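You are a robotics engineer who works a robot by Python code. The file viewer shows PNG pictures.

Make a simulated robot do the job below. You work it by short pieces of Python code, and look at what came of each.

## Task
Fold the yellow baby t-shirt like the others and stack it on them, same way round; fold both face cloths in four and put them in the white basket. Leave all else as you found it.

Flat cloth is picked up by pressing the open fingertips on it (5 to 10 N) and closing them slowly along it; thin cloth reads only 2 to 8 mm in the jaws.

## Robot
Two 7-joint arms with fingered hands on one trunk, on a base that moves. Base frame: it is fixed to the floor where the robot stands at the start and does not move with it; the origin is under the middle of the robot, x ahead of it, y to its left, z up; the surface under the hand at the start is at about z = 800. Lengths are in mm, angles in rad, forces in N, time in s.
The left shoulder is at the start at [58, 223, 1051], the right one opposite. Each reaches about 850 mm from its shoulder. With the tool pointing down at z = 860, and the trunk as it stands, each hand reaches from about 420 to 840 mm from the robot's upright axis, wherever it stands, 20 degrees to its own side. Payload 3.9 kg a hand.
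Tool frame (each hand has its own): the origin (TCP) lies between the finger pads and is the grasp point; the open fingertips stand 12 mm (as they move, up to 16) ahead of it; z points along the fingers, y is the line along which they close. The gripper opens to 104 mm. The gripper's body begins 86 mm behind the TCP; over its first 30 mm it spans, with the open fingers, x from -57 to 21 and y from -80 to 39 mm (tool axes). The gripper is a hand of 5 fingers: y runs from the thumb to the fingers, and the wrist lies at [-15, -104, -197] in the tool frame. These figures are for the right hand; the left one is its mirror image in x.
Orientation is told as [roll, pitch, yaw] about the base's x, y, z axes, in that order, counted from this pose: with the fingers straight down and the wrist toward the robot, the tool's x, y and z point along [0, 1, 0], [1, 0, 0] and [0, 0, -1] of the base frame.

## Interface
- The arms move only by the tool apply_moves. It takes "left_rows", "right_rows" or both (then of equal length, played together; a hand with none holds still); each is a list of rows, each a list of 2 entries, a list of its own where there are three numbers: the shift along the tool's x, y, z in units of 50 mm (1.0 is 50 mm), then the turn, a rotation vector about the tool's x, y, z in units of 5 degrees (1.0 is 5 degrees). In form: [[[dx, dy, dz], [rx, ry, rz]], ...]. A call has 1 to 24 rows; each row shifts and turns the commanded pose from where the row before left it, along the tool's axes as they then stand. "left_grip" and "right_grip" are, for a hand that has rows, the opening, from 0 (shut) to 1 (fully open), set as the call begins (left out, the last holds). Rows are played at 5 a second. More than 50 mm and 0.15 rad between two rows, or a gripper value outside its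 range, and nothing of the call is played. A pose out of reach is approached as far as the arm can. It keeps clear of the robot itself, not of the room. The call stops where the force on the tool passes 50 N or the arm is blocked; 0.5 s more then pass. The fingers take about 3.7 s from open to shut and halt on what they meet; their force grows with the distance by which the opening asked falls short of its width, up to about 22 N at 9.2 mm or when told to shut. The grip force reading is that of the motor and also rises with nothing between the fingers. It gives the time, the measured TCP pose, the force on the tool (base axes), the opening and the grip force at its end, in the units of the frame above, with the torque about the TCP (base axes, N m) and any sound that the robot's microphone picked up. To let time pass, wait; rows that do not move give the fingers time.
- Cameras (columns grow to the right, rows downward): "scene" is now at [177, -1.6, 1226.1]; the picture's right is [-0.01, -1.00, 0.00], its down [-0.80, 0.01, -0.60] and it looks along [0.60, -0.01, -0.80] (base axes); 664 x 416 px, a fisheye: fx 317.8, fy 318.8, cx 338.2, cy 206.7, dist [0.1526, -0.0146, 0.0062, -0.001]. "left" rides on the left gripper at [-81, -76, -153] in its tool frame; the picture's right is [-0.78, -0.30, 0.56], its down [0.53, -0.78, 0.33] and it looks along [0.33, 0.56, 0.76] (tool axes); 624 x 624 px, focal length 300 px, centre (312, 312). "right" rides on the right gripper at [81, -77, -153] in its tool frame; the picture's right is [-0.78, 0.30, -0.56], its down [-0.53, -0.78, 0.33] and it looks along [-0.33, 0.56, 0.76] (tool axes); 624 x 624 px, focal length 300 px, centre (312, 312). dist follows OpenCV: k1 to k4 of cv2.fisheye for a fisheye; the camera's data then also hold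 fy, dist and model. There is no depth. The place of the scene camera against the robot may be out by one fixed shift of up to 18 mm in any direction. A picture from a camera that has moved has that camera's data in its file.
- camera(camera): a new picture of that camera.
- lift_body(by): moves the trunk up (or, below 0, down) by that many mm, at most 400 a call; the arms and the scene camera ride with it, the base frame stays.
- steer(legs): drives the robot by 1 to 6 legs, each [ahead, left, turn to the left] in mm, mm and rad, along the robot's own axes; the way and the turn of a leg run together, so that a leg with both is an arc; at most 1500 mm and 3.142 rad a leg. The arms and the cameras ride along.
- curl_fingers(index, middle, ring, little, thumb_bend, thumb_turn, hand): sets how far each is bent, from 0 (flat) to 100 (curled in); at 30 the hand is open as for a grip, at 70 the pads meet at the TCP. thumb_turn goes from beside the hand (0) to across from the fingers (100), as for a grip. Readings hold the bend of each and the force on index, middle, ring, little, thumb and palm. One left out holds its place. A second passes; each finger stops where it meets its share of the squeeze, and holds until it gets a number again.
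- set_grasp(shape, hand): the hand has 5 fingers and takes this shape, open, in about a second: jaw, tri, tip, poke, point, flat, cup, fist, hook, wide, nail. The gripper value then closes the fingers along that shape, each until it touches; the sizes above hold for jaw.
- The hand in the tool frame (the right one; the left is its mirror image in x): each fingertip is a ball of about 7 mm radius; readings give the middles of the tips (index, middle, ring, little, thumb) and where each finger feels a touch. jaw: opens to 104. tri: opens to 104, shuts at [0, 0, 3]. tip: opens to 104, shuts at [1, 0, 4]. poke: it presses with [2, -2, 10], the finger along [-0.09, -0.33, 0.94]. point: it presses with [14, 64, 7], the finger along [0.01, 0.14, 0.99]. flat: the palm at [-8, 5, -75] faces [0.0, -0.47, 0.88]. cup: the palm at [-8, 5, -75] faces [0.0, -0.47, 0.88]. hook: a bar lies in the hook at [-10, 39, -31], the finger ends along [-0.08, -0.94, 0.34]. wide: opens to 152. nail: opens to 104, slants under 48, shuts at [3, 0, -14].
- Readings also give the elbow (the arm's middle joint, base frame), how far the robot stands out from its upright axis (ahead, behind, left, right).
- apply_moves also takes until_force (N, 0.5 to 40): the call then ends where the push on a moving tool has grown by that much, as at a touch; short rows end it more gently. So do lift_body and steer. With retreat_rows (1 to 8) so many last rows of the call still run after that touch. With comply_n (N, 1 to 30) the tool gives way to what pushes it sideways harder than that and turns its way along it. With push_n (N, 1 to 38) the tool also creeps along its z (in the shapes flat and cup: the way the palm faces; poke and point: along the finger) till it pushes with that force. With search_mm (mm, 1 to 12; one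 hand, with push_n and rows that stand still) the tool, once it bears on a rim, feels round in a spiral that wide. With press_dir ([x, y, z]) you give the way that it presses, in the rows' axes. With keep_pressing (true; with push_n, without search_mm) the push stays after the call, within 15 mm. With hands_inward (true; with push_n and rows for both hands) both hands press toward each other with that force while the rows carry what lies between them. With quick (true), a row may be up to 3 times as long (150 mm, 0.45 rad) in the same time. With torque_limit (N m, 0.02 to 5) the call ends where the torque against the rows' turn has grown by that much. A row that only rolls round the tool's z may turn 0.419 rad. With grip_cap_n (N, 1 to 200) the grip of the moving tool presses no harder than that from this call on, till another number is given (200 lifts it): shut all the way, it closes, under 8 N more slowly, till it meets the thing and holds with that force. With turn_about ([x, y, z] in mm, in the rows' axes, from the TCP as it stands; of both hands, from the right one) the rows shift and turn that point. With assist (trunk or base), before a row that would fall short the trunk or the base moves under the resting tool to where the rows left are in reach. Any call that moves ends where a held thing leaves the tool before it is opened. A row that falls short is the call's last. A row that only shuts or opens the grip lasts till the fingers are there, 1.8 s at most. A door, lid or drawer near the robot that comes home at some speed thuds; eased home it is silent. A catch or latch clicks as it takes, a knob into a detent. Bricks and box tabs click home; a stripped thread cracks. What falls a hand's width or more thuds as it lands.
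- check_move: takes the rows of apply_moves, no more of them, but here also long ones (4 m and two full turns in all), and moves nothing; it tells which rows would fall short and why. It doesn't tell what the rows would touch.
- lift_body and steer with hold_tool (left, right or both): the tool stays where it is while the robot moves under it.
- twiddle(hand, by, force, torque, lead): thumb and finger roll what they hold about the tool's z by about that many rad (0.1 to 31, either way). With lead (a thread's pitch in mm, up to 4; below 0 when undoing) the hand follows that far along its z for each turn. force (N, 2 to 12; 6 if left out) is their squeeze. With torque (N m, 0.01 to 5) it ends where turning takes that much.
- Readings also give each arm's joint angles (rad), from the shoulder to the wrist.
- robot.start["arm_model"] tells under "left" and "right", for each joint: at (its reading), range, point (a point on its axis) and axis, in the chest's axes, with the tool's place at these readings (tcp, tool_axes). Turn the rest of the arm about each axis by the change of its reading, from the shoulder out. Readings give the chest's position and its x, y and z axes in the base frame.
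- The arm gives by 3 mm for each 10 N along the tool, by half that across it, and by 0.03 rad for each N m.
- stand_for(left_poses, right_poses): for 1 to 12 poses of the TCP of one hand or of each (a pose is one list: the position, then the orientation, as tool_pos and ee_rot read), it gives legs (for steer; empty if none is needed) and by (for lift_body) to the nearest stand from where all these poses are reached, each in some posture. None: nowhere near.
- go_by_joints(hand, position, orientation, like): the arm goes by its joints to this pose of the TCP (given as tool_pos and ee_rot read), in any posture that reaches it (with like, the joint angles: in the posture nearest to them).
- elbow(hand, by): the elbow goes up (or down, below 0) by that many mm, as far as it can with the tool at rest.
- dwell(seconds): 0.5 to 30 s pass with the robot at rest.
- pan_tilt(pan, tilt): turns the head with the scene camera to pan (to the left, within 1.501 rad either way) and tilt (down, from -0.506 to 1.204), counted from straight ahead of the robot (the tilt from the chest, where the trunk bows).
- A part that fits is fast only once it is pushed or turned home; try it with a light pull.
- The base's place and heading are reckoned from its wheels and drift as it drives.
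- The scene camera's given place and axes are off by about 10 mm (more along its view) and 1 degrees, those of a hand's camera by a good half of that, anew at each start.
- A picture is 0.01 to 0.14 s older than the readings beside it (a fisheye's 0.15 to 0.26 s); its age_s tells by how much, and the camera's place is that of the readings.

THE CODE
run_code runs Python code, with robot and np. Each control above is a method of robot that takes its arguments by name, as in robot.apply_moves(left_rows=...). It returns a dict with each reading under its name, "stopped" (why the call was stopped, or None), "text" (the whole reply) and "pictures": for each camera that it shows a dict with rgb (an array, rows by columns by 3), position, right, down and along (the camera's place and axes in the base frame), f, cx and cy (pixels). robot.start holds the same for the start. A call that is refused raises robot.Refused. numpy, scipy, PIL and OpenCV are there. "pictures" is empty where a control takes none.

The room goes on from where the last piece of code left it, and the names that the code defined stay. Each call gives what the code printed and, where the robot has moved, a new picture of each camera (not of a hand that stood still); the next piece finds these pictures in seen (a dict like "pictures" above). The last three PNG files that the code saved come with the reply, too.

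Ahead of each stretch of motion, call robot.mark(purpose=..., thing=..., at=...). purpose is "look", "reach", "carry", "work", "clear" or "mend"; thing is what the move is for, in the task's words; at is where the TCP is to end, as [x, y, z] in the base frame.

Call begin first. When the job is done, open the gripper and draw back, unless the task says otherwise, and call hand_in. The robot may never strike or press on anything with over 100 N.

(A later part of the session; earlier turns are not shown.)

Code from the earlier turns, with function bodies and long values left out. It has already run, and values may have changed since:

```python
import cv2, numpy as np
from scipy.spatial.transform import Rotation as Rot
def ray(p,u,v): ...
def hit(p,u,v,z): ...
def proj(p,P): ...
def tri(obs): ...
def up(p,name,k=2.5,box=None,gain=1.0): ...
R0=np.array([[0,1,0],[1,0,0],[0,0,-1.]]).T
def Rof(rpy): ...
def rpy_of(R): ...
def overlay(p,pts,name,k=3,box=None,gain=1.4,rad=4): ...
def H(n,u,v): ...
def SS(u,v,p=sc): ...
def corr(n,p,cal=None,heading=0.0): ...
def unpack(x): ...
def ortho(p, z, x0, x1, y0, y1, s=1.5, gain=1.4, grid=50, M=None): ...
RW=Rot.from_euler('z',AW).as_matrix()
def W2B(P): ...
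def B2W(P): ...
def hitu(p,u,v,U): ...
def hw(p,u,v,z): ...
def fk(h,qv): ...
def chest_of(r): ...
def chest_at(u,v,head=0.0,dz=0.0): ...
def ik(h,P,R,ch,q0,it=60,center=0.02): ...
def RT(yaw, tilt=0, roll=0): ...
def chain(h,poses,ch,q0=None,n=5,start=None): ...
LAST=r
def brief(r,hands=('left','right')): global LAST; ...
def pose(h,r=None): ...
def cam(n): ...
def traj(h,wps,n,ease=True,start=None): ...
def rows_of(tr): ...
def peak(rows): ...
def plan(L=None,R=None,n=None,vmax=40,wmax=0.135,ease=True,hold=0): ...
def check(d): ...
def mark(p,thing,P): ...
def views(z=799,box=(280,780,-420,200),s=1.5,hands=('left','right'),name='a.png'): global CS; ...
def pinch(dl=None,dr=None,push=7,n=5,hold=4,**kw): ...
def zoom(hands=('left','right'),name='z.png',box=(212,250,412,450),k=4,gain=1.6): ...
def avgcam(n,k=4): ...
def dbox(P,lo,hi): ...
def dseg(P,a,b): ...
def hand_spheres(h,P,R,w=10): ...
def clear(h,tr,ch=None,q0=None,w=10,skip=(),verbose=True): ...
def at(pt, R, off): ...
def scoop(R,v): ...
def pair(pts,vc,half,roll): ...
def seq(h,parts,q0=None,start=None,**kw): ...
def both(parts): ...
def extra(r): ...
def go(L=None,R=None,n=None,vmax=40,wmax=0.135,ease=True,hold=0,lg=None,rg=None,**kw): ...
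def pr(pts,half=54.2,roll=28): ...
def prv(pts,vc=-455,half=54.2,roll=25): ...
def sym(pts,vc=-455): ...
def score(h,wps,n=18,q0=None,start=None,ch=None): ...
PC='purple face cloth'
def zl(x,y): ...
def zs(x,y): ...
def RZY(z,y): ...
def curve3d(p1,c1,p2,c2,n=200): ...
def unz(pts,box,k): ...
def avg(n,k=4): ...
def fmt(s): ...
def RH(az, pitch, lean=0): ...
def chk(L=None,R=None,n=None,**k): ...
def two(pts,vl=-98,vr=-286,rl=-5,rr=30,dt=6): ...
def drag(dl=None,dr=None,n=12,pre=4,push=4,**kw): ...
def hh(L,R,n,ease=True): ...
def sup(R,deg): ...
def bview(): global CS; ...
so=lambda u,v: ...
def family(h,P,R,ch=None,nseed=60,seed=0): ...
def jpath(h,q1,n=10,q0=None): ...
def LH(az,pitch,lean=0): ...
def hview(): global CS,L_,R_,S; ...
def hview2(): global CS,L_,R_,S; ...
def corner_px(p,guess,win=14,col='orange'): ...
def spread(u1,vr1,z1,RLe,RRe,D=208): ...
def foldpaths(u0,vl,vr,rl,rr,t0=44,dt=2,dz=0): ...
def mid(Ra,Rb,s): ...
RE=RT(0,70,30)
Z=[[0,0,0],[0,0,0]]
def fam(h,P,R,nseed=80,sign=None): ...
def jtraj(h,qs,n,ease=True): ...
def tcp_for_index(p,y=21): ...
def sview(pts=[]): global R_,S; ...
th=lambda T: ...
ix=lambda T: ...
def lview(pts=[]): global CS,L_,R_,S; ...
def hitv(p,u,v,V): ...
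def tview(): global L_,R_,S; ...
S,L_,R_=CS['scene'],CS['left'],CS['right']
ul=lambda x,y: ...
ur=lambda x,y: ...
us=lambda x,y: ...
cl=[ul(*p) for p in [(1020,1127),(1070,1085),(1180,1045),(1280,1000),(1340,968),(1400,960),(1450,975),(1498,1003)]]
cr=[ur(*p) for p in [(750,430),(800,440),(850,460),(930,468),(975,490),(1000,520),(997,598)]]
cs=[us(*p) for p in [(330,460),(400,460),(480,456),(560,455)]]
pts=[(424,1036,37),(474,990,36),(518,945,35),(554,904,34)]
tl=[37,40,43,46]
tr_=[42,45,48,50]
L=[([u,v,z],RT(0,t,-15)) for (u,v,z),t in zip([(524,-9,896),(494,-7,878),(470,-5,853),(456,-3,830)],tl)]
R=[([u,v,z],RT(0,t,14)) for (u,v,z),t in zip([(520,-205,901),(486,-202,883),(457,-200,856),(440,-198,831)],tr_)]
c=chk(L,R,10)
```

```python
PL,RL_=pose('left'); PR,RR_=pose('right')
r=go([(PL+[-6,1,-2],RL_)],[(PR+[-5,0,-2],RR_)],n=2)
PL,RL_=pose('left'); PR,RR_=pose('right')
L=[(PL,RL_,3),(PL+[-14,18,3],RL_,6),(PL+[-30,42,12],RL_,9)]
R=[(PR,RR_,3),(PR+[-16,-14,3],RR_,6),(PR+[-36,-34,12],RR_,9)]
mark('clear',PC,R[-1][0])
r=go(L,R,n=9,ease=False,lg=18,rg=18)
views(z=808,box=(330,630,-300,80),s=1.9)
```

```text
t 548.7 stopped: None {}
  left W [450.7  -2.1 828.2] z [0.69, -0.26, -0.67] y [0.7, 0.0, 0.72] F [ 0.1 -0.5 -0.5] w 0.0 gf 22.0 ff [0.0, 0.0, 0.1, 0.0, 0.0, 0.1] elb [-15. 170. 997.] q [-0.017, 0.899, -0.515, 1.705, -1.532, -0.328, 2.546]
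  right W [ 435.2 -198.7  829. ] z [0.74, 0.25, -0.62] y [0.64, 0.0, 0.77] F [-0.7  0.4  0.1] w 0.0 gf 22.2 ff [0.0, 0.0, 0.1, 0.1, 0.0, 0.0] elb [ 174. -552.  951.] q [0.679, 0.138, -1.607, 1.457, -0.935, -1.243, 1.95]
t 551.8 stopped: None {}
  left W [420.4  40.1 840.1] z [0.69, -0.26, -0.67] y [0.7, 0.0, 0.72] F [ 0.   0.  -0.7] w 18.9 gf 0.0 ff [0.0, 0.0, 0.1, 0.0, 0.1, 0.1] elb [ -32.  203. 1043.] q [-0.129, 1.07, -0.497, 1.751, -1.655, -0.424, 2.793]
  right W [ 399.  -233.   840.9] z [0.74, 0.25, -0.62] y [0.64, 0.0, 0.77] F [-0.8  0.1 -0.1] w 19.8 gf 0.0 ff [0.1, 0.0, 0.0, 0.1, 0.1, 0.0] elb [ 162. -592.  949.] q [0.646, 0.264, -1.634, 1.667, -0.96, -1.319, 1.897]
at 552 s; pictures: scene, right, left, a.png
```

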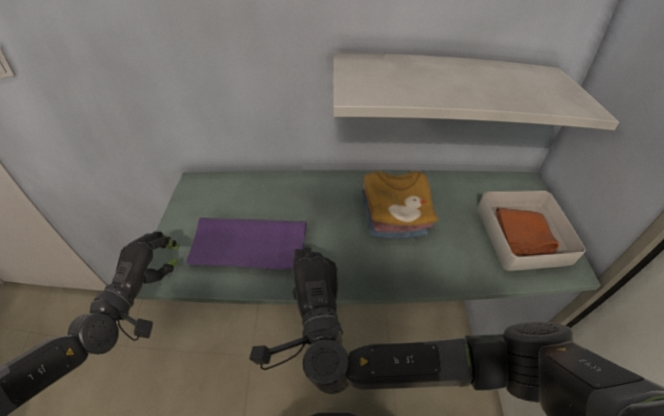

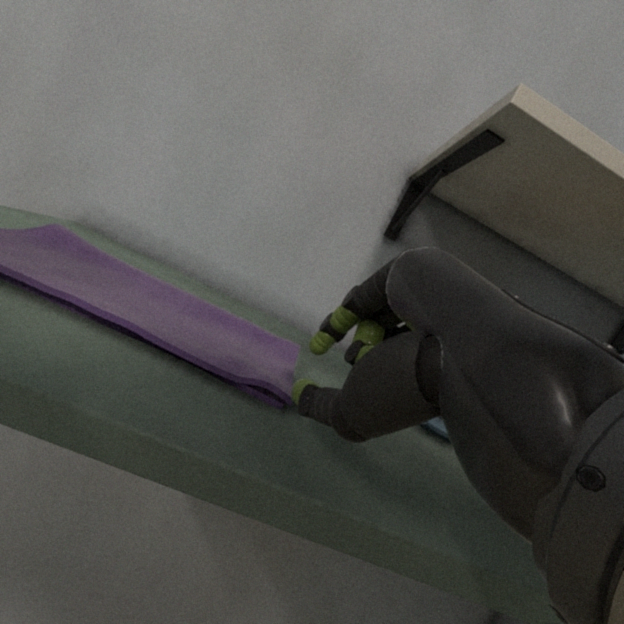

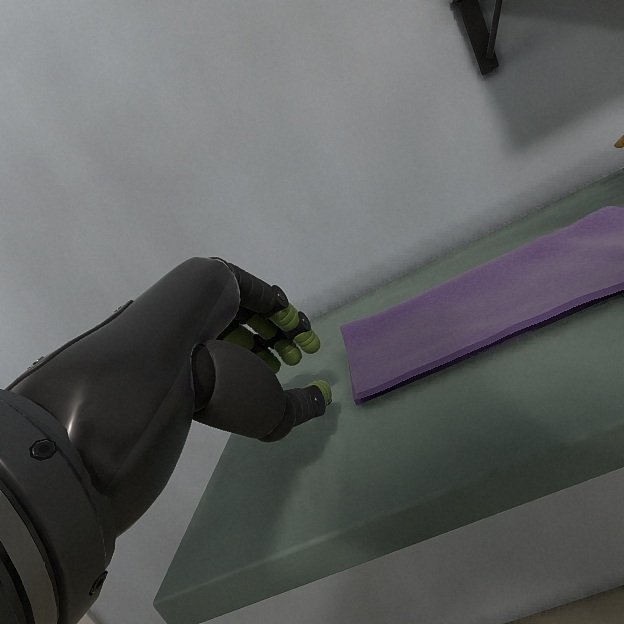

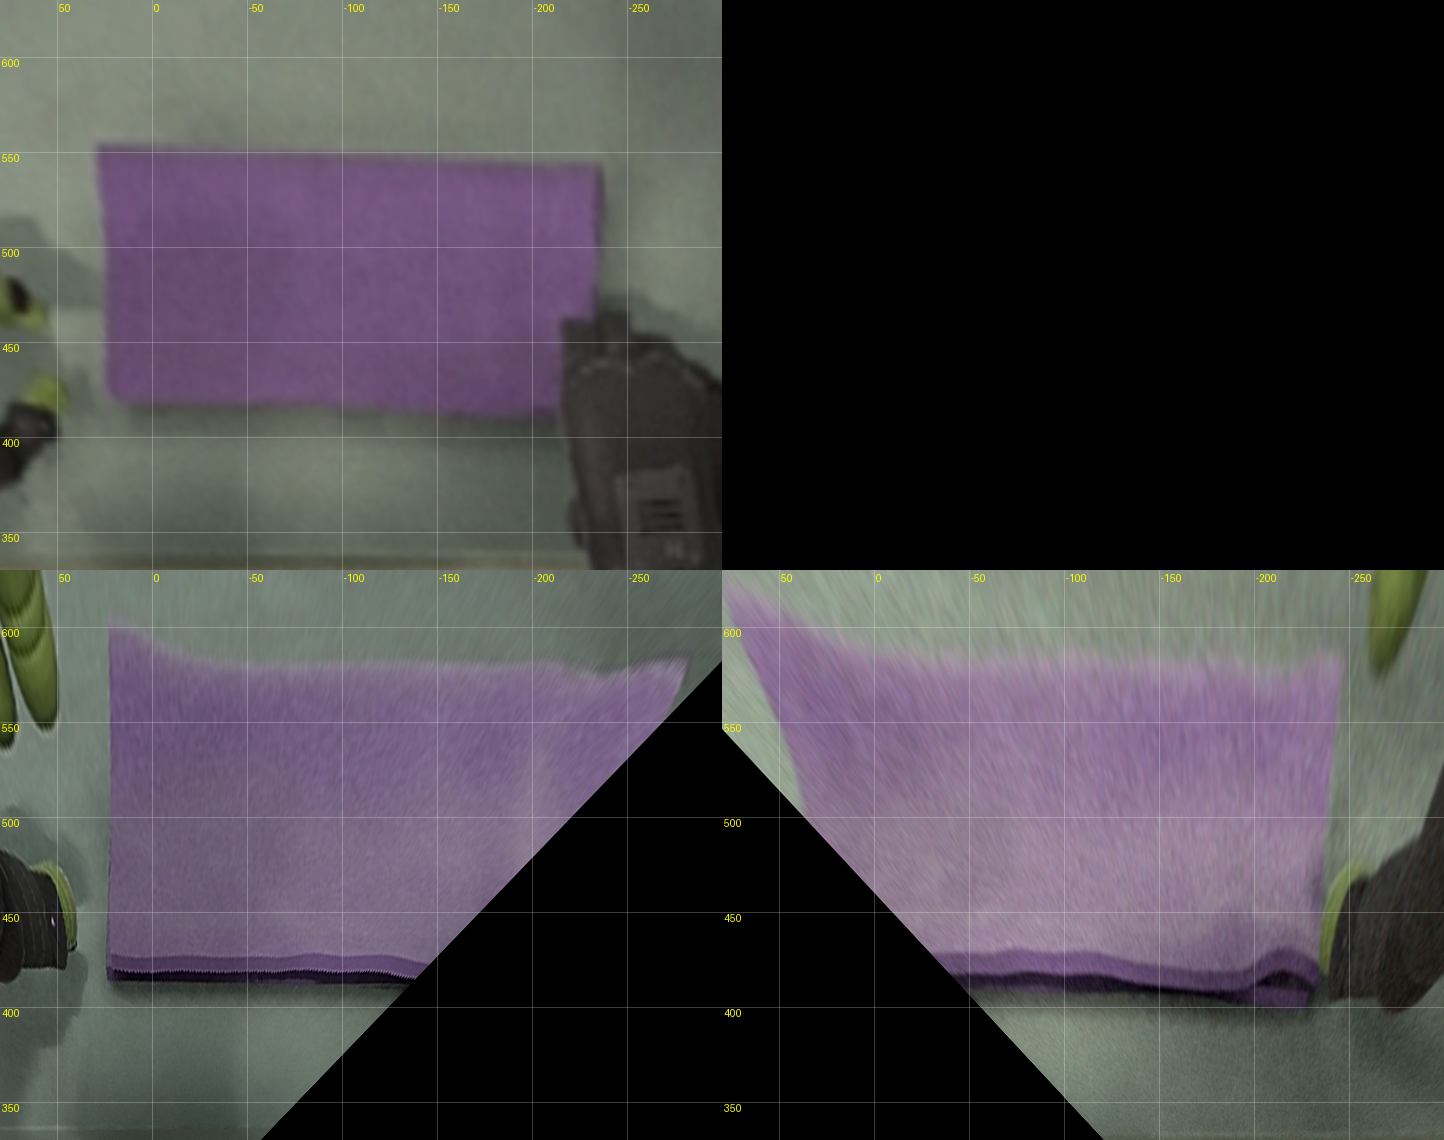

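```python
RLs=RT(-92,3,0); Pl=np.array([481,7,834.])
q1,err,ea,pts=ik('left',W2B(Pl),RLs,chest_of(LAST),np.array([1.515,0.754,-2.155,0.969,-0.449,1.086,1.285])); print(q1.round(2),err)
jpath('left',q1)
Lj=jtraj('left',[q1],8)
for P,R,s in Lj: print(P.round(),np.round(Rot.from_matrix(RW.T@R@R0.T).as_euler('ZYX',degrees=True)))
print(fmt(score('left',Lj,14)))
```

```text
[ 1.5  0.7 -2.1  0.8 -0.4  1.2  1.2] 9.96361134939495e-06
   [419.  40. 842.] [0.7, -0.26, -0.67] (12, 'counter', 'tcp')
   [422.  21. 786.] [0.56, -0.25, -0.79] (-30, 'counter', 'tcp')
   [421.  -2. 742.] [0.41, -0.25, -0.88] (-19, 'counter', 'thb')
   [416. -26. 710.] [0.27, -0.24, -0.93] (-27, 'counter', 'palm')
   [412. -44. 691.] [0.14, -0.22, -0.97] (-27, 'counter', 'palm')
   [410. -54. 685.] [0.04, -0.19, -0.98] (-27, 'counter', 'palm')
   [413. -56. 690.] [-0.03, -0.15, -0.99] (-27, 'counter', 'palm')
   [422. -49. 707.] [-0.06, -0.11, -0.99] (-23, 'counter', 'palm')
   [437. -35. 737.] [-0.07, -0.08, -0.99] (-17, 'counter', 'thb')
   [458. -15. 779.] [-0.05, -0.06, -1.0] (-30, 'counter', 'tcp')
   [481.   7. 834.] [-0.0, -0.05, -1.0] (4, 'counter', 'tcp')
[423.  15. 772.] [ -9. -34.  -9.]
[420. -14. 723.] [-20. -24.  -7.]
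[414. -40. 694.] [-32. -15.  -6.]
[411. -55. 684.] [-45. -10.  -6.]
[415. -55. 693.] [-58.  -6.  -6.]
[429. -43. 720.] [-71.  -4.  -6.]
[452. -20. 767.] [-82.  -3.  -4.]
[481.   7. 834.] [-92.  -3.   0.]
([6.5, 0.25, 0.21, 0.0], [1.01, 0.68, -0.94, 0.83, -1.35, 1.47, 1.49])
at 552 s; pictures: none, as the robot has not moved
```

```python
import itertools
res=[]
arc=[([481,-29,868],RT(-92,4,0)),([480,-61,897],RT(-92,-2,0)),([478,-104,909],RT(-92,-10,0)),([476,-151,897],RT(-92,-20,0)),([475,-190,867],RT(-92,-30,0)),([474,-208,840],RT(-92,-36,0))]
for y1,t1,r1,v1,u1 in itertools.product((-10,-25),(10,25),(-15,0),(0,40),(420,460)):
    w=[([u1,v1,868],RT(y1,t1,r1)),([465,10,866],RT(-60,6,r1/3)),(Pl,RLs)]
    s=score('left',w,16)
    res.append((s[3]>2,s[0]+5*s[1]-5*min(s[2],.4),(y1,t1,r1,v1,u1),fmt(s)))
res.sort(key=lambda x:x[:2])
for x in res[:10]: print(x[2],x[3])
print(len([x for x in res if not x[0]]))
```

```text
(-25, 10, -15, 40, 460) ([6.7, 0.24, 0.21, 0.0], [0.98, 0.66, -0.85, 0.83, -1.42, 1.5, 1.5])
(-25, 10, -15, 40, 420) ([6.9, 0.23, 0.21, 0.0], [0.97, 0.65, -0.81, 0.83, -1.45, 1.51, 1.5])
(-10, 25, -15, 40, 420) ([8.6, 0.39, 0.21, 0.0], [1.16, 0.73, -1.34, 0.83, -1.05, 1.34, 1.44])
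(-10, 25, -15, 40, 460) ([8.4, 0.53, 0.21, 0.0], [1.21, 0.74, -1.47, 0.83, -0.95, 1.31, 1.42])
(-25, 25, 0, 40, 460) ([9.2, 0.58, 0.21, 0.0], [1.33, 0.74, -1.75, 0.83, -0.73, 1.24, 1.35])
(-25, 25, 0, 40, 420) ([10.1, 0.55, 0.21, 0.0], [1.38, 0.72, -1.9, 0.83, -0.61, 1.21, 1.31])
(-10, 25, -15, 0, 460) ([10.8, 0.48, 0.21, 0.0], [1.49, 0.68, -2.18, 0.83, -0.37, 1.16, 1.22])
(-25, 10, -15, 0, 460) ([10.6, 0.64, 0.21, 0.0], [1.44, 0.71, -2.03, 0.83, -0.49, 1.18, 1.27])
(-10, 25, -15, 0, 420) ([11.5, 0.47, 0.21, 0.0], [1.49, 0.68, -2.19, 0.83, -0.35, 1.16, 1.22])
(-25, 25, 0, 0, 460) ([11.8, 0.46, 0.13, 0.0], [1.51, 0.67, -2.23, 0.83, -0.32, 1.15, 1.2])
26
at 552 s; pictures: none, as the robot has not moved
```

```python
RLp=RT(-66,1,0)
for y1,t1,r1,v1,u1 in [(-25,10,-15,40,450),(-20,16,-14,40,445),(-25,14,-10,40,450)]:
    w=[([u1,v1,868],RT(y1,t1,r1)),([468,15,866],RT(-60,6,r1/3)),(Pl,RLs)]
    parts=[w,[([481,-10,816],RT(-92,6,0))],arc,[([474,-245,850],RT(-92,-25,0)),([474,-200,858],RT(-80,-12,0)),([475,-155,830],RLp)],[([385,-223,824],RT(-155,1,0))]]
    st=pose('left'); q=None; print('--')
    for ww in parts:
        s=score('left',ww,16,q0=q,start=st); q=s[4]; st=(np.array(ww[-1][0],float),ww[-1][1]); print(fmt(s))
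    print(chk(w,None,16))
```

```text
--
([6.7, 0.24, 0.21, 0.0], [0.97, 0.66, -0.84, 0.83, -1.43, 1.5, 1.5])
([0.2, 0.0, 0.5, 0.0], [0.95, 0.62, -0.83, 0.77, -1.41, 1.48, 1.45])
([3.5, 0.1, 0.48, 0.0], [1.16, 0.21, -1.29, 1.08, -2.01, 1.52, 2.36])
([2.3, 0.05, 0.48, 0.0], [0.83, 0.62, -0.91, 1.4, -1.79, 1.06, 2.46])
([3.5, 0.11, 0.25, 0.0], [1.05, 0.28, -1.2, 1.07, -1.51, 1.76, 1.19])
every row is in reach
--
([7.6, 0.32, 0.21, 0.1], [1.06, 0.7, -1.08, 0.83, -1.25, 1.42, 1.48])
([0.3, 0.0, 0.59, 0.0], [1.02, 0.66, -1.06, 0.77, -1.22, 1.41, 1.43])
([3.7, 0.1, 0.59, 0.0], [1.27, 0.22, -1.5, 1.08, -1.84, 1.42, 2.4])
([2.3, 0.05, 0.51, 0.0], [0.97, 0.69, -1.17, 1.4, -1.64, 0.92, 2.48])
([3.4, 0.12, 0.31, 0.0], [1.11, 0.3, -1.33, 1.07, -1.4, 1.69, 1.18])
every row is in reach
--
([8.0, 0.38, 0.21, 0.1], [1.11, 0.72, -1.22, 0.83, -1.14, 1.38, 1.46])
([0.3, 0.0, 0.63, 0.0], [1.07, 0.68, -1.2, 0.77, -1.1, 1.37, 1.41])
([3.8, 0.11, 0.58, 0.0], [1.34, 0.23, -1.63, 1.08, -1.73, 1.35, 2.42])
([2.3, 0.06, 0.51, 0.0], [1.07, 0.71, -1.33, 1.4, -1.55, 0.83, 2.49])
([3.4, 0.12, 0.37, 0.0], [1.16, 0.31, -1.43, 1.07, -1.32, 1.64, 1.17])
every row is in reach
at 552 s; pictures: scene
```

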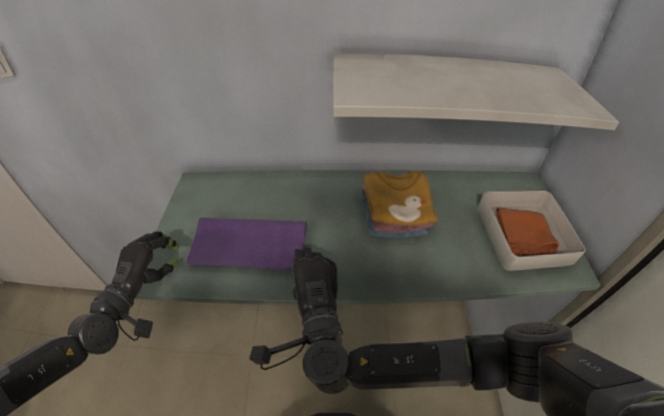

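```python
L=[([445,40,868],RT(-22,14,-14)),([468,15,866],RT(-60,6,-5)),(Pl,RLs)]
R=[([340,-290,852],RT(0,58,22)),([275,-320,835],RE)]
s=score('right',R,16); print(fmt(s),fmt(score('right',[([280,-288,812],RE),([338,-228,807],RE)],8,q0=s[4],start=(np.array([275,-320,835.]),RE))))
both([(L,R,16)]); c=chk(L,R,16); print(c); assert c.startswith('every') and s[2]>.15
mark('reach',PC,Pl)
r=go(L,R,n=16,lg=40,rg=72)
views(z=808,box=(390,590,-100,100),s=3.5,hands=('left',))
```

```text
([2.3, 0.06, 0.54, 0.0], [0.53, 0.57, -1.9, 1.72, -1.66, -1.47, 2.35]) ([1.1, 0.07, 0.53, 0.0], [0.56, 0.27, -1.82, 1.37, -1.56, -1.38, 2.42])
left ik (np.float64(0.1), 4) margin (np.float64(0.21), 'j7', 0) {'counter': (30, 'thb2', 0)} elbow end [ 201.  116. 1075.]
right ik (np.float64(0.0), 16) margin (np.float64(0.54), 'j6', 16) {'counter': (29, 'thb2', 0)} elbow end [ 107. -685.  958.]
every row is in reach
t 555.4 stopped: None {}
  left W [480.8   6.7 834.1] z [-0.0, -0.05, -1.0] y [-0.03, -1.0, 0.05] F [ 0.6  0.1 -0.1] w 40.3 gf 0.0 ff [0.0, 0.1, 0.0, 0.0, 0.0, 0.0] elb [ 201.  119. 1079.] q [1.023, 0.702, -0.997, 0.848, -1.302, 1.445, 1.494]
  right W [ 276.  -319.8  834.3] z [0.81, 0.5, -0.3] y [0.35, -0.01, 0.94] F [-0.8  0.1  0.1] w 71.0 gf 0.1 ff [0.0, 0.0, 0.0, 0.1, 0.0, 0.1] elb [ 105. -687.  955.] q [0.515, 0.569, -1.89, 1.717, -1.67, -1.463, 2.349]
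at 555 s; pictures: scene, right, left, a.png
```

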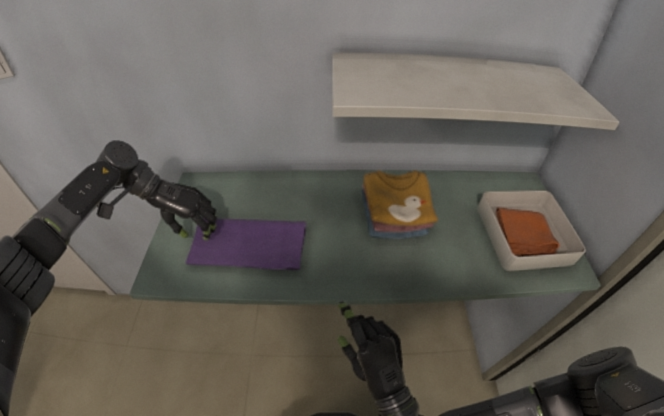

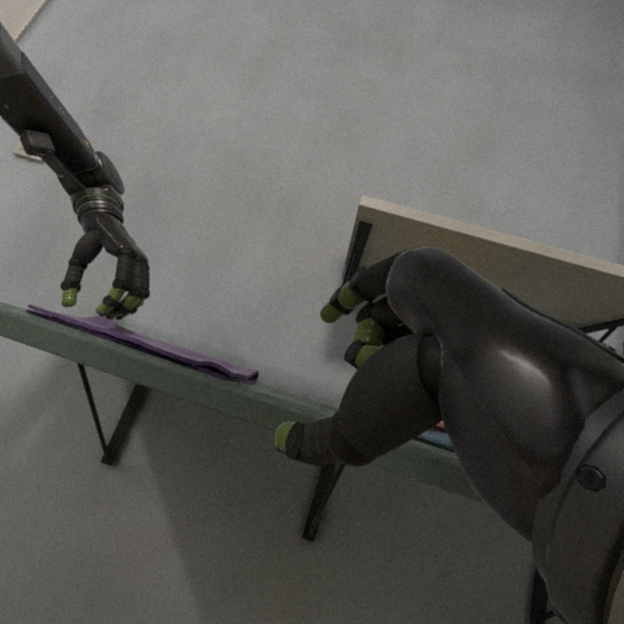

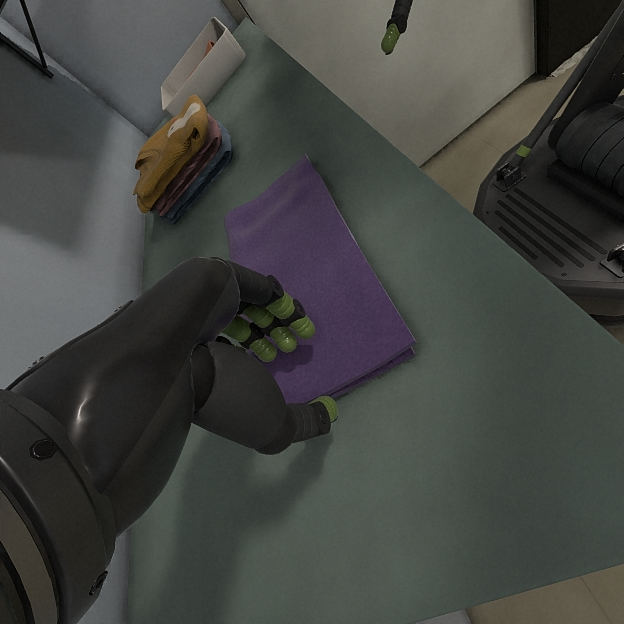

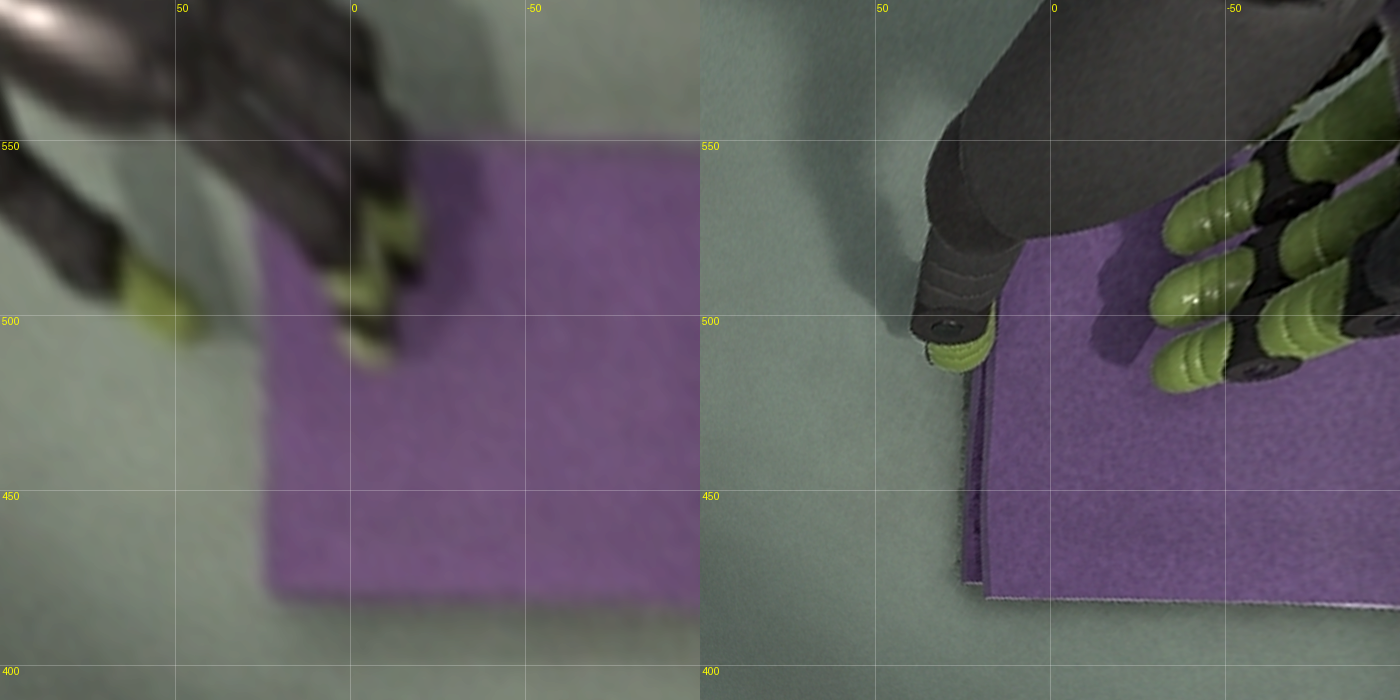

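```python
r=brief(robot.set_grasp(shape='jaw',hand='right'),['right'])
mark('reach',PC,[481,-10,815])
r=go([([481,7,819],RT(-92,6,0))],None,n=3)
r=brief(robot.apply_moves(left_rows=[Z]*5,push_n=7),['left'])
r=pinch(dl=17,push=7,n=7,hold=3)
mark('work',PC,[474,-210,838])
r=go([([481,-15,835],RT(-92,5,0)),([481,-28,866],RT(-92,4,0))],None,n=5)
zoom(('left',),box=(200,270,440,470),k=4.5,gain=2)
```

```text
t 556.3 stopped: None {}
  right W [ 276.1 -319.8  834.3] z [0.81, 0.5, -0.3] y [0.35, -0.01, 0.94] F [-0.7  0.   0.2] w 101.8 gf 0.1 ff [0.1, 0.0, 0.1, 0.0, 0.1, 0.0] elb [ 105. -687.  956.] q [0.517, 0.569, -1.89, 1.717, -1.669, -1.461, 2.349]
t 557.3 stopped: None {}
  left W [481.4   7.1 819.2] z [0.0, -0.1, -0.99] y [-0.04, -0.99, 0.1] F [ 0.6  0.2 -0.2] w 40.3 gf 0.2 ff [0.0, 0.0, 0.1, 0.0, 0.0, 0.0] elb [ 205.  110. 1072.] q [1.007, 0.668, -0.979, 0.756, -1.272, 1.456, 1.405]
t 558.7 stopped: None {}
  left W [481.6   6.5 814.6] z [-0.0, -0.1, -1.0] y [-0.04, -0.99, 0.1] F [0.3 1.8 7.6] w 39.0 gf 0.0 ff [0.0, 0.0, 0.0, 0.1, 4.7, 0.0] elb [ 207.  107. 1071.] q [1.009, 0.654, -0.984, 0.728, -1.276, 1.454, 1.395]
t 560.8 stopped: None {}
  left W [480.4 -10.6 816.2] z [-0.0, -0.1, -0.99] y [-0.04, -0.99, 0.1] F [1.1 0.7 7.4] w 0.0 gf 22.1 ff [0.0, 0.1, 0.1, 0.0, 0.0, 0.1] elb [ 204.  107. 1068.] q [0.993, 0.66, -0.984, 0.796, -1.274, 1.426, 1.443]
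t 562.5 stopped: None {}
  left W [480.3 -27.9 862.1] z [-0.0, -0.07, -1.0] y [-0.04, -1.0, 0.07] F [ 0.7  0.5 -0.7] w 0.0 gf 22.1 ff [0.1, 0.0, 0.1, 0.0, 0.1, 0.0] elb [ 200.  123. 1083.] q [1.033, 0.717, -0.997, 0.993, -1.293, 1.426, 1.623]
at 563 s; pictures: scene, right, left, z.png
```

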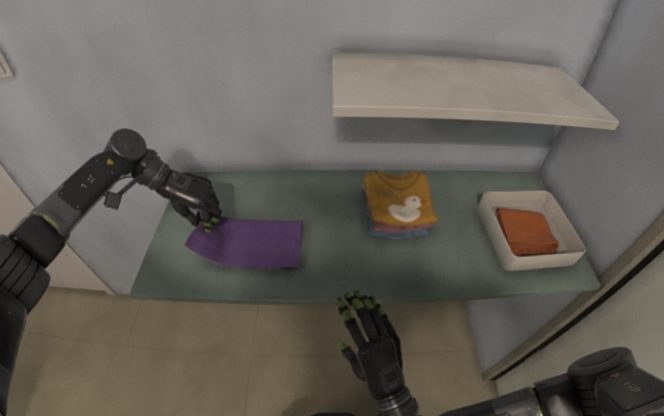

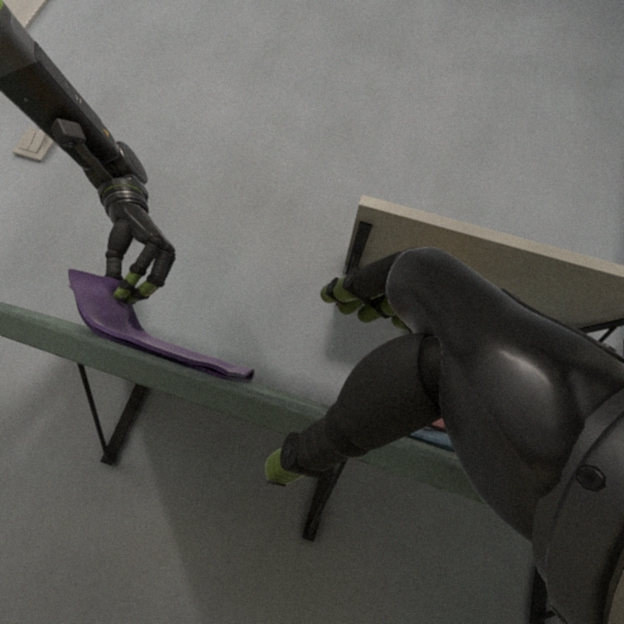

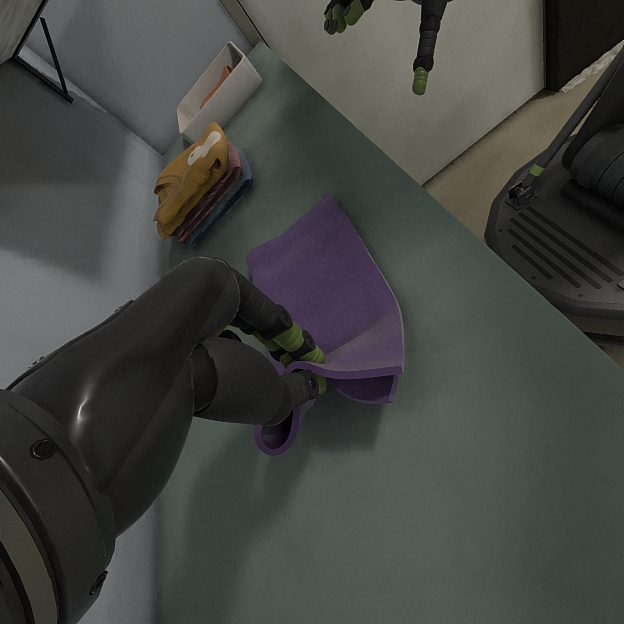

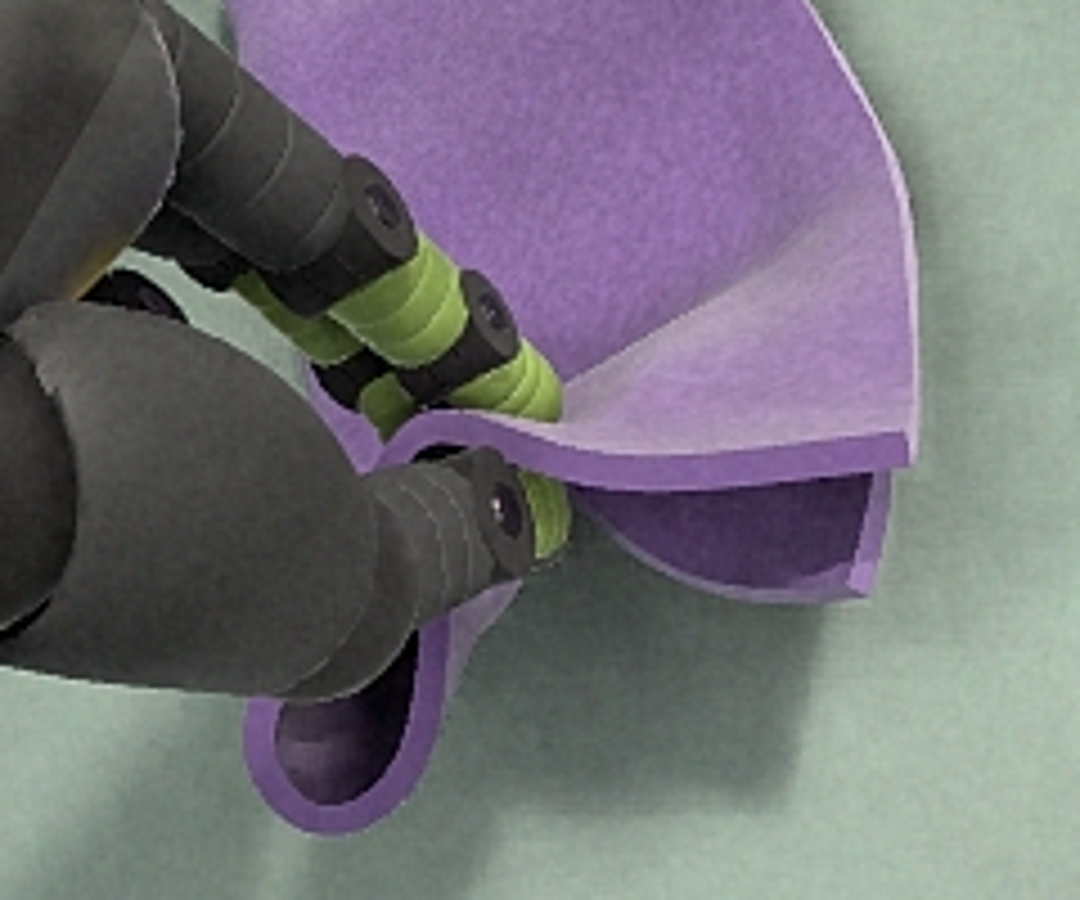

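```python
S=cam('scene'); a,b=hw(S,302.5,221,812),hw(S,299,268,806); print(a,b)
arc=[([479,-61,897],RT(-92,-2,0)),([477,-104,909],RT(-92,-10,0)),([475,-151,897],RT(-93,-20,0)),([473,-190,867],RT(-93,-30,0)),([472,-208,839],RT(-93,-35,0))]
seq('left',[(arc,12)]); c=chk(arc,None,12); print(hh(arc,None,12),c); assert c.startswith('every')
r=go(arc,None,n=12,hold=1)
views(z=815,box=(380,580,-280,-60),s=3.3,hands=('left',))
```

```text
[ 539.3 -229.8  812. ] [ 414.4 -229.6  806. ]
left ik (np.float64(0.0), 12) margin (np.float64(0.56), 'j6', 10) {'shelf': (23, 'wrist', 12), 'brk': (39, 'wrist', 12), 'counter': (46, 'pip', 12)} elbow end [ 277.  -20. 1098.]
    q [1.23, 0.24, -1.43, 1.11, -1.89, 1.44, 2.38]
(148, 'knuck', 'tcp', 12) every row is in reach
t 566.1 stopped: None {}
  left W [ 472.6 -207.3  838. ] z [0.03, 0.58, -0.82] y [-0.04, -0.81, -0.58] F [ 0.6 -0.1  0.4] w 0.0 gf 21.5 ff [0.0, 0.1, 0.0, 0.0, 0.0, 0.1] elb [ 278.  -20. 1098.] q [1.225, 0.244, -1.422, 1.122, -1.894, 1.447, 2.388]
at 566 s; pictures: scene, left, a.png
```

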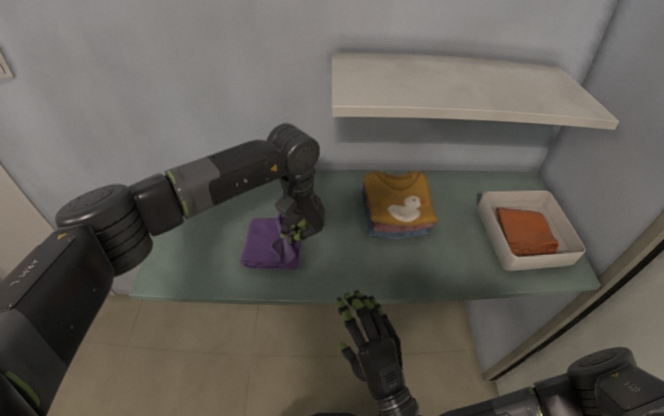

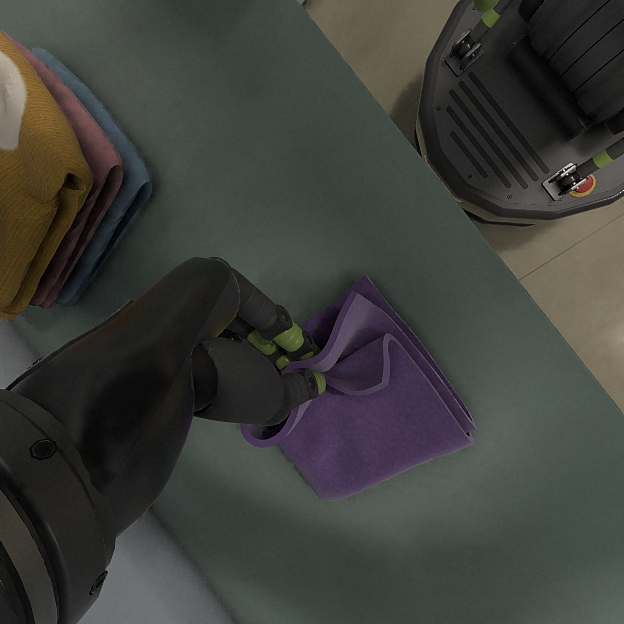

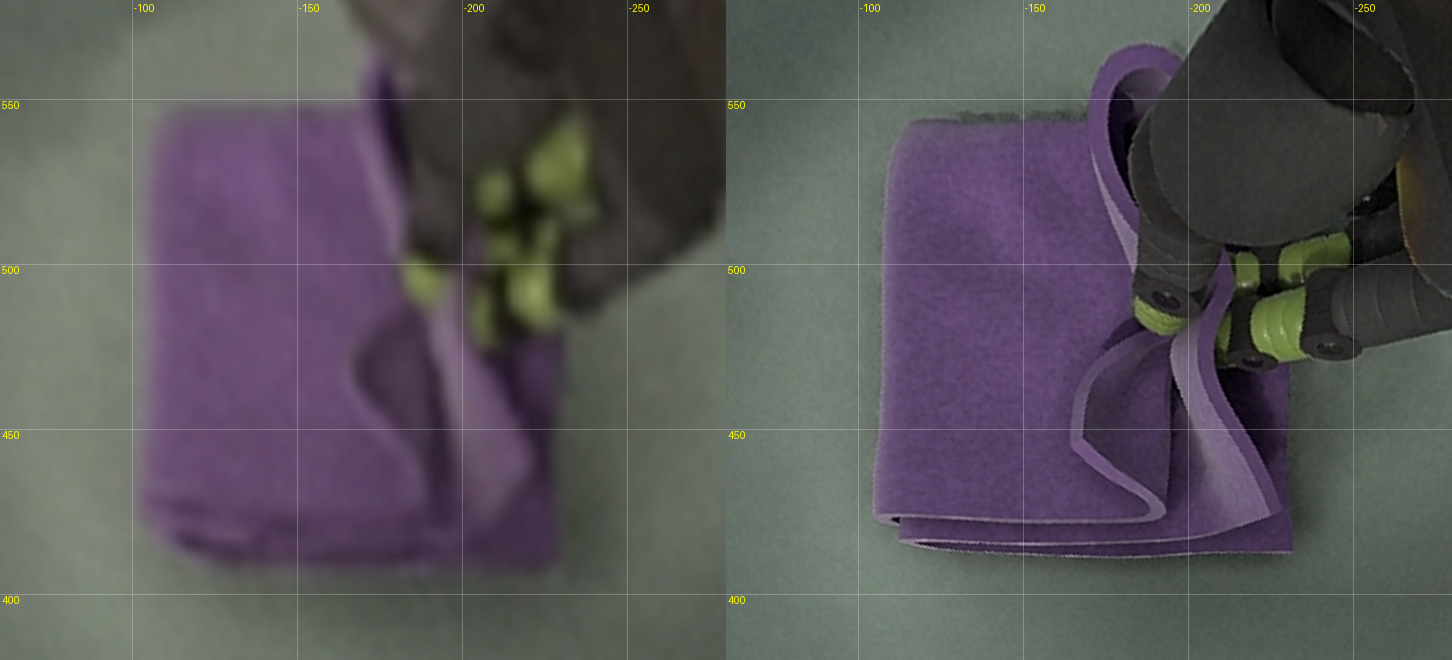

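```python
PL,RL_=pose('left')
L=[(PL+[-3,0,0],RL_,3),(PL+[-3,-12,5],RT(-93,-32,0),6),(PL+[-3,-40,11],RT(-93,-25,0),10)]
seq('left',[(L,10)])
mark('clear',PC,L[-1][0])
r=go(L,None,n=10,ease=False,lg=26)
views(z=818,box=(380,580,-280,-60),s=3.3,hands=('left',))
```

```text
left ik (np.float64(0.0), 10) margin (np.float64(0.56), 'j6', 3) {'shelf': (16, 'wrist', 10), 'brk': (36, 'wrist', 10), 'counter': (45, 'pip', 3)} elbow end [ 274.  -20. 1092.]
    q [1.2, 0.24, -1.34, 1.14, -1.82, 1.38, 2.36]
t 568.6 stopped: None {}
  left W [ 469.1 -246.9  848.6] z [0.02, 0.42, -0.91] y [-0.05, -0.91, -0.42] F [0.7 0.2 0.2] w 25.3 gf 0.1 ff [0.0, 0.0, 0.0, 0.1, 0.1, 0.1] elb [ 275.  -18. 1092.] q [1.199, 0.248, -1.339, 1.147, -1.817, 1.382, 2.367]
at 569 s; pictures: scene, left, a.png
```

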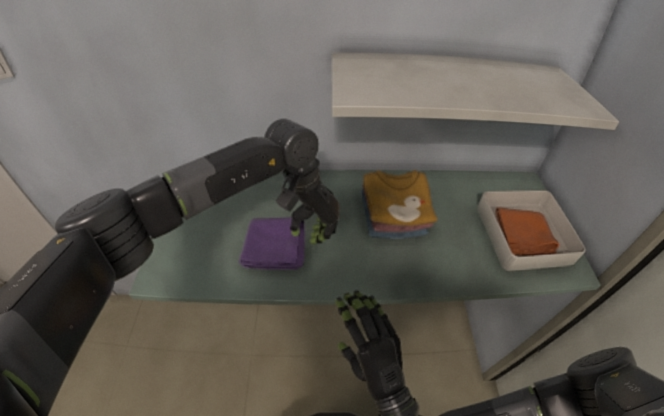

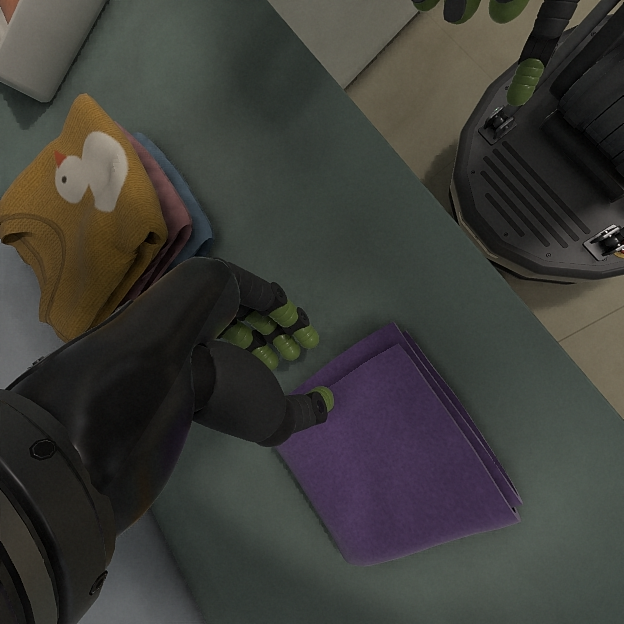

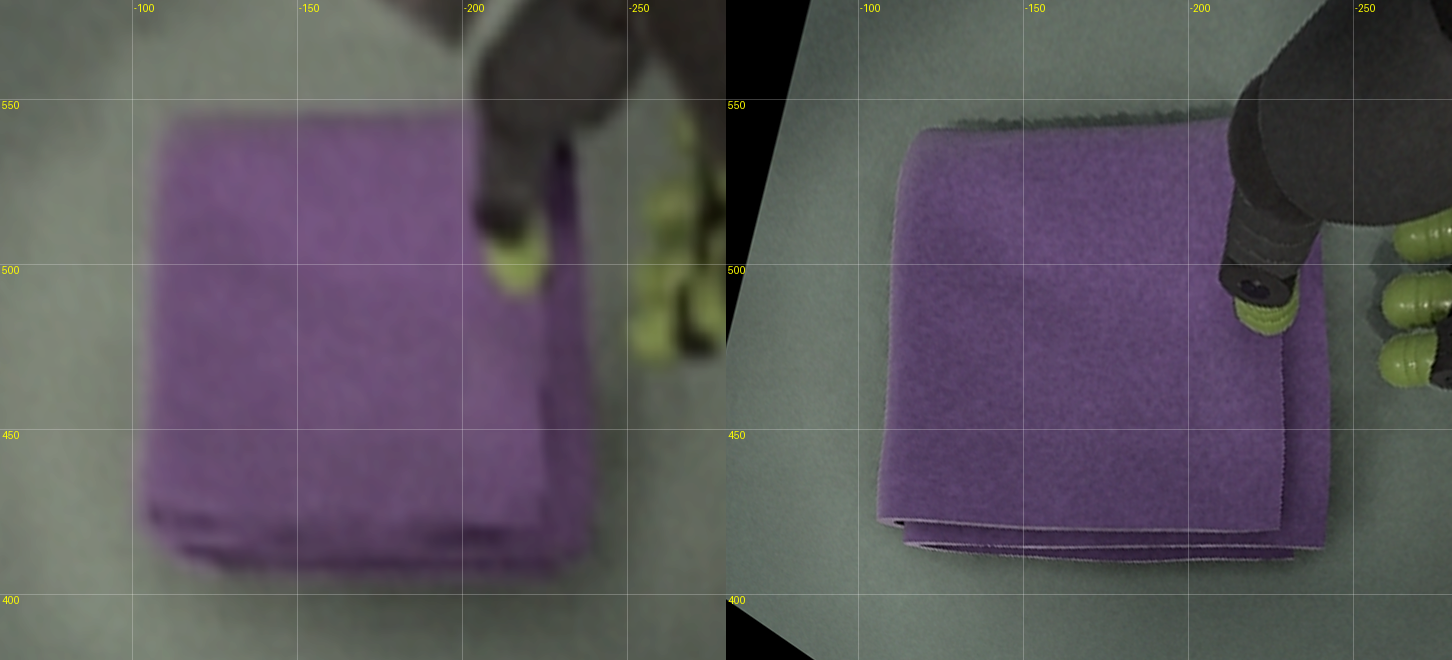

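```python
RLp=RT(-67,1,0); RLq=RT(-153,1,0)
L2=[([468,-205,858],mid(pose('left')[1],RLp,.5)),([470,-160,848],mid(pose('left')[1],RLp,.95)),([470,-155,830],RLp)]
seq('left',[(L2,9),([([383,-223,824],RLq)],18)]); c=chk(L2,None,9); print(c); assert c.startswith('every')
mark('reach',PC,[470,-155,824])
r=go(L2,None,n=9,lg=50)
r=brief(robot.apply_moves(left_rows=[Z]*5,push_n=4),['left'])
P=pose('left')[0]; assert 818<P[2]<829
mark('work',PC,[383,-223,P[2]])
r=go([([383,-223,P[2]],RLq)],None,n=18,push_n=4)
views(z=815,box=(270,490,-340,-120),s=3,hands=('left',))
R_=avg('right',3)
pts=[W2B(p) for p in ([343,-230,800],[343,-230,780],[310,-230,800],[310,-230,780],[310,-230,820],[330,-230,808])]
overlay(R_,pts,'z.png',k=3.5,box=(0,230,400,500),gain=1.9)
```

```text
left ik (np.float64(0.0), 9) margin (np.float64(0.5), 'j7', 6) {'shelf': (17, 'wrist', 0), 'brk': (36, 'wrist', 0), 'counter': (44, 'thb2', 9)} elbow end [ 187.  113. 1052.]
    q [0.91, 0.68, -1.08, 1.42, -1.68, 0.97, 2.46]
left ik (np.float64(0.0), 18) margin (np.float64(0.31), 'j6', 18) {'counter': (38, 'thb2', 18)} elbow end [ 254.    3. 1060.]
    q [1.08, 0.32, -1.27, 1.11, -1.44, 1.7, 1.23]
every row is in reach
t 571.5 stopped: None {}
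  left W [ 470.4 -155.3  829.6] z [0.01, -0.02, -1.0] y [0.39, -0.92, 0.02] F [0.4 0.2 0.9] w 49.0 gf 0.0 ff [0.0, 0.0, 0.0, 0.1, 0.0, 0.0] elb [ 187.  114. 1051.] q [0.909, 0.684, -1.08, 1.429, -1.682, 0.962, 2.463]
t 572.9 stopped: None {}
  left W [ 470.5 -156.1  825.9] z [0.01, -0.02, -1.0] y [0.39, -0.92, 0.02] F [0.2 1.  2.3] w 50.2 gf 0.0 ff [0.0, 0.1, 0.0, 0.0, 0.0, 0.0] elb [ 186.  112. 1049.] q [0.906, 0.679, -1.082, 1.422, -1.684, 0.956, 2.457]
t 577.0 stopped: None {}
  left W [ 383.6 -223.2  824.5] z [-0.01, -0.0, -1.0] y [-0.89, -0.46, 0.01] F [1.8 0.7 3.8] w 50.2 gf 0.1 ff [0.1, 0.0, 0.0, 0.0, 0.1, 0.0] elb [ 254.    5. 1061.] q [1.08, 0.319, -1.271, 1.121, -1.436, 1.696, 1.239]
at 577 s; pictures: scene, left, a.png, z.png
```

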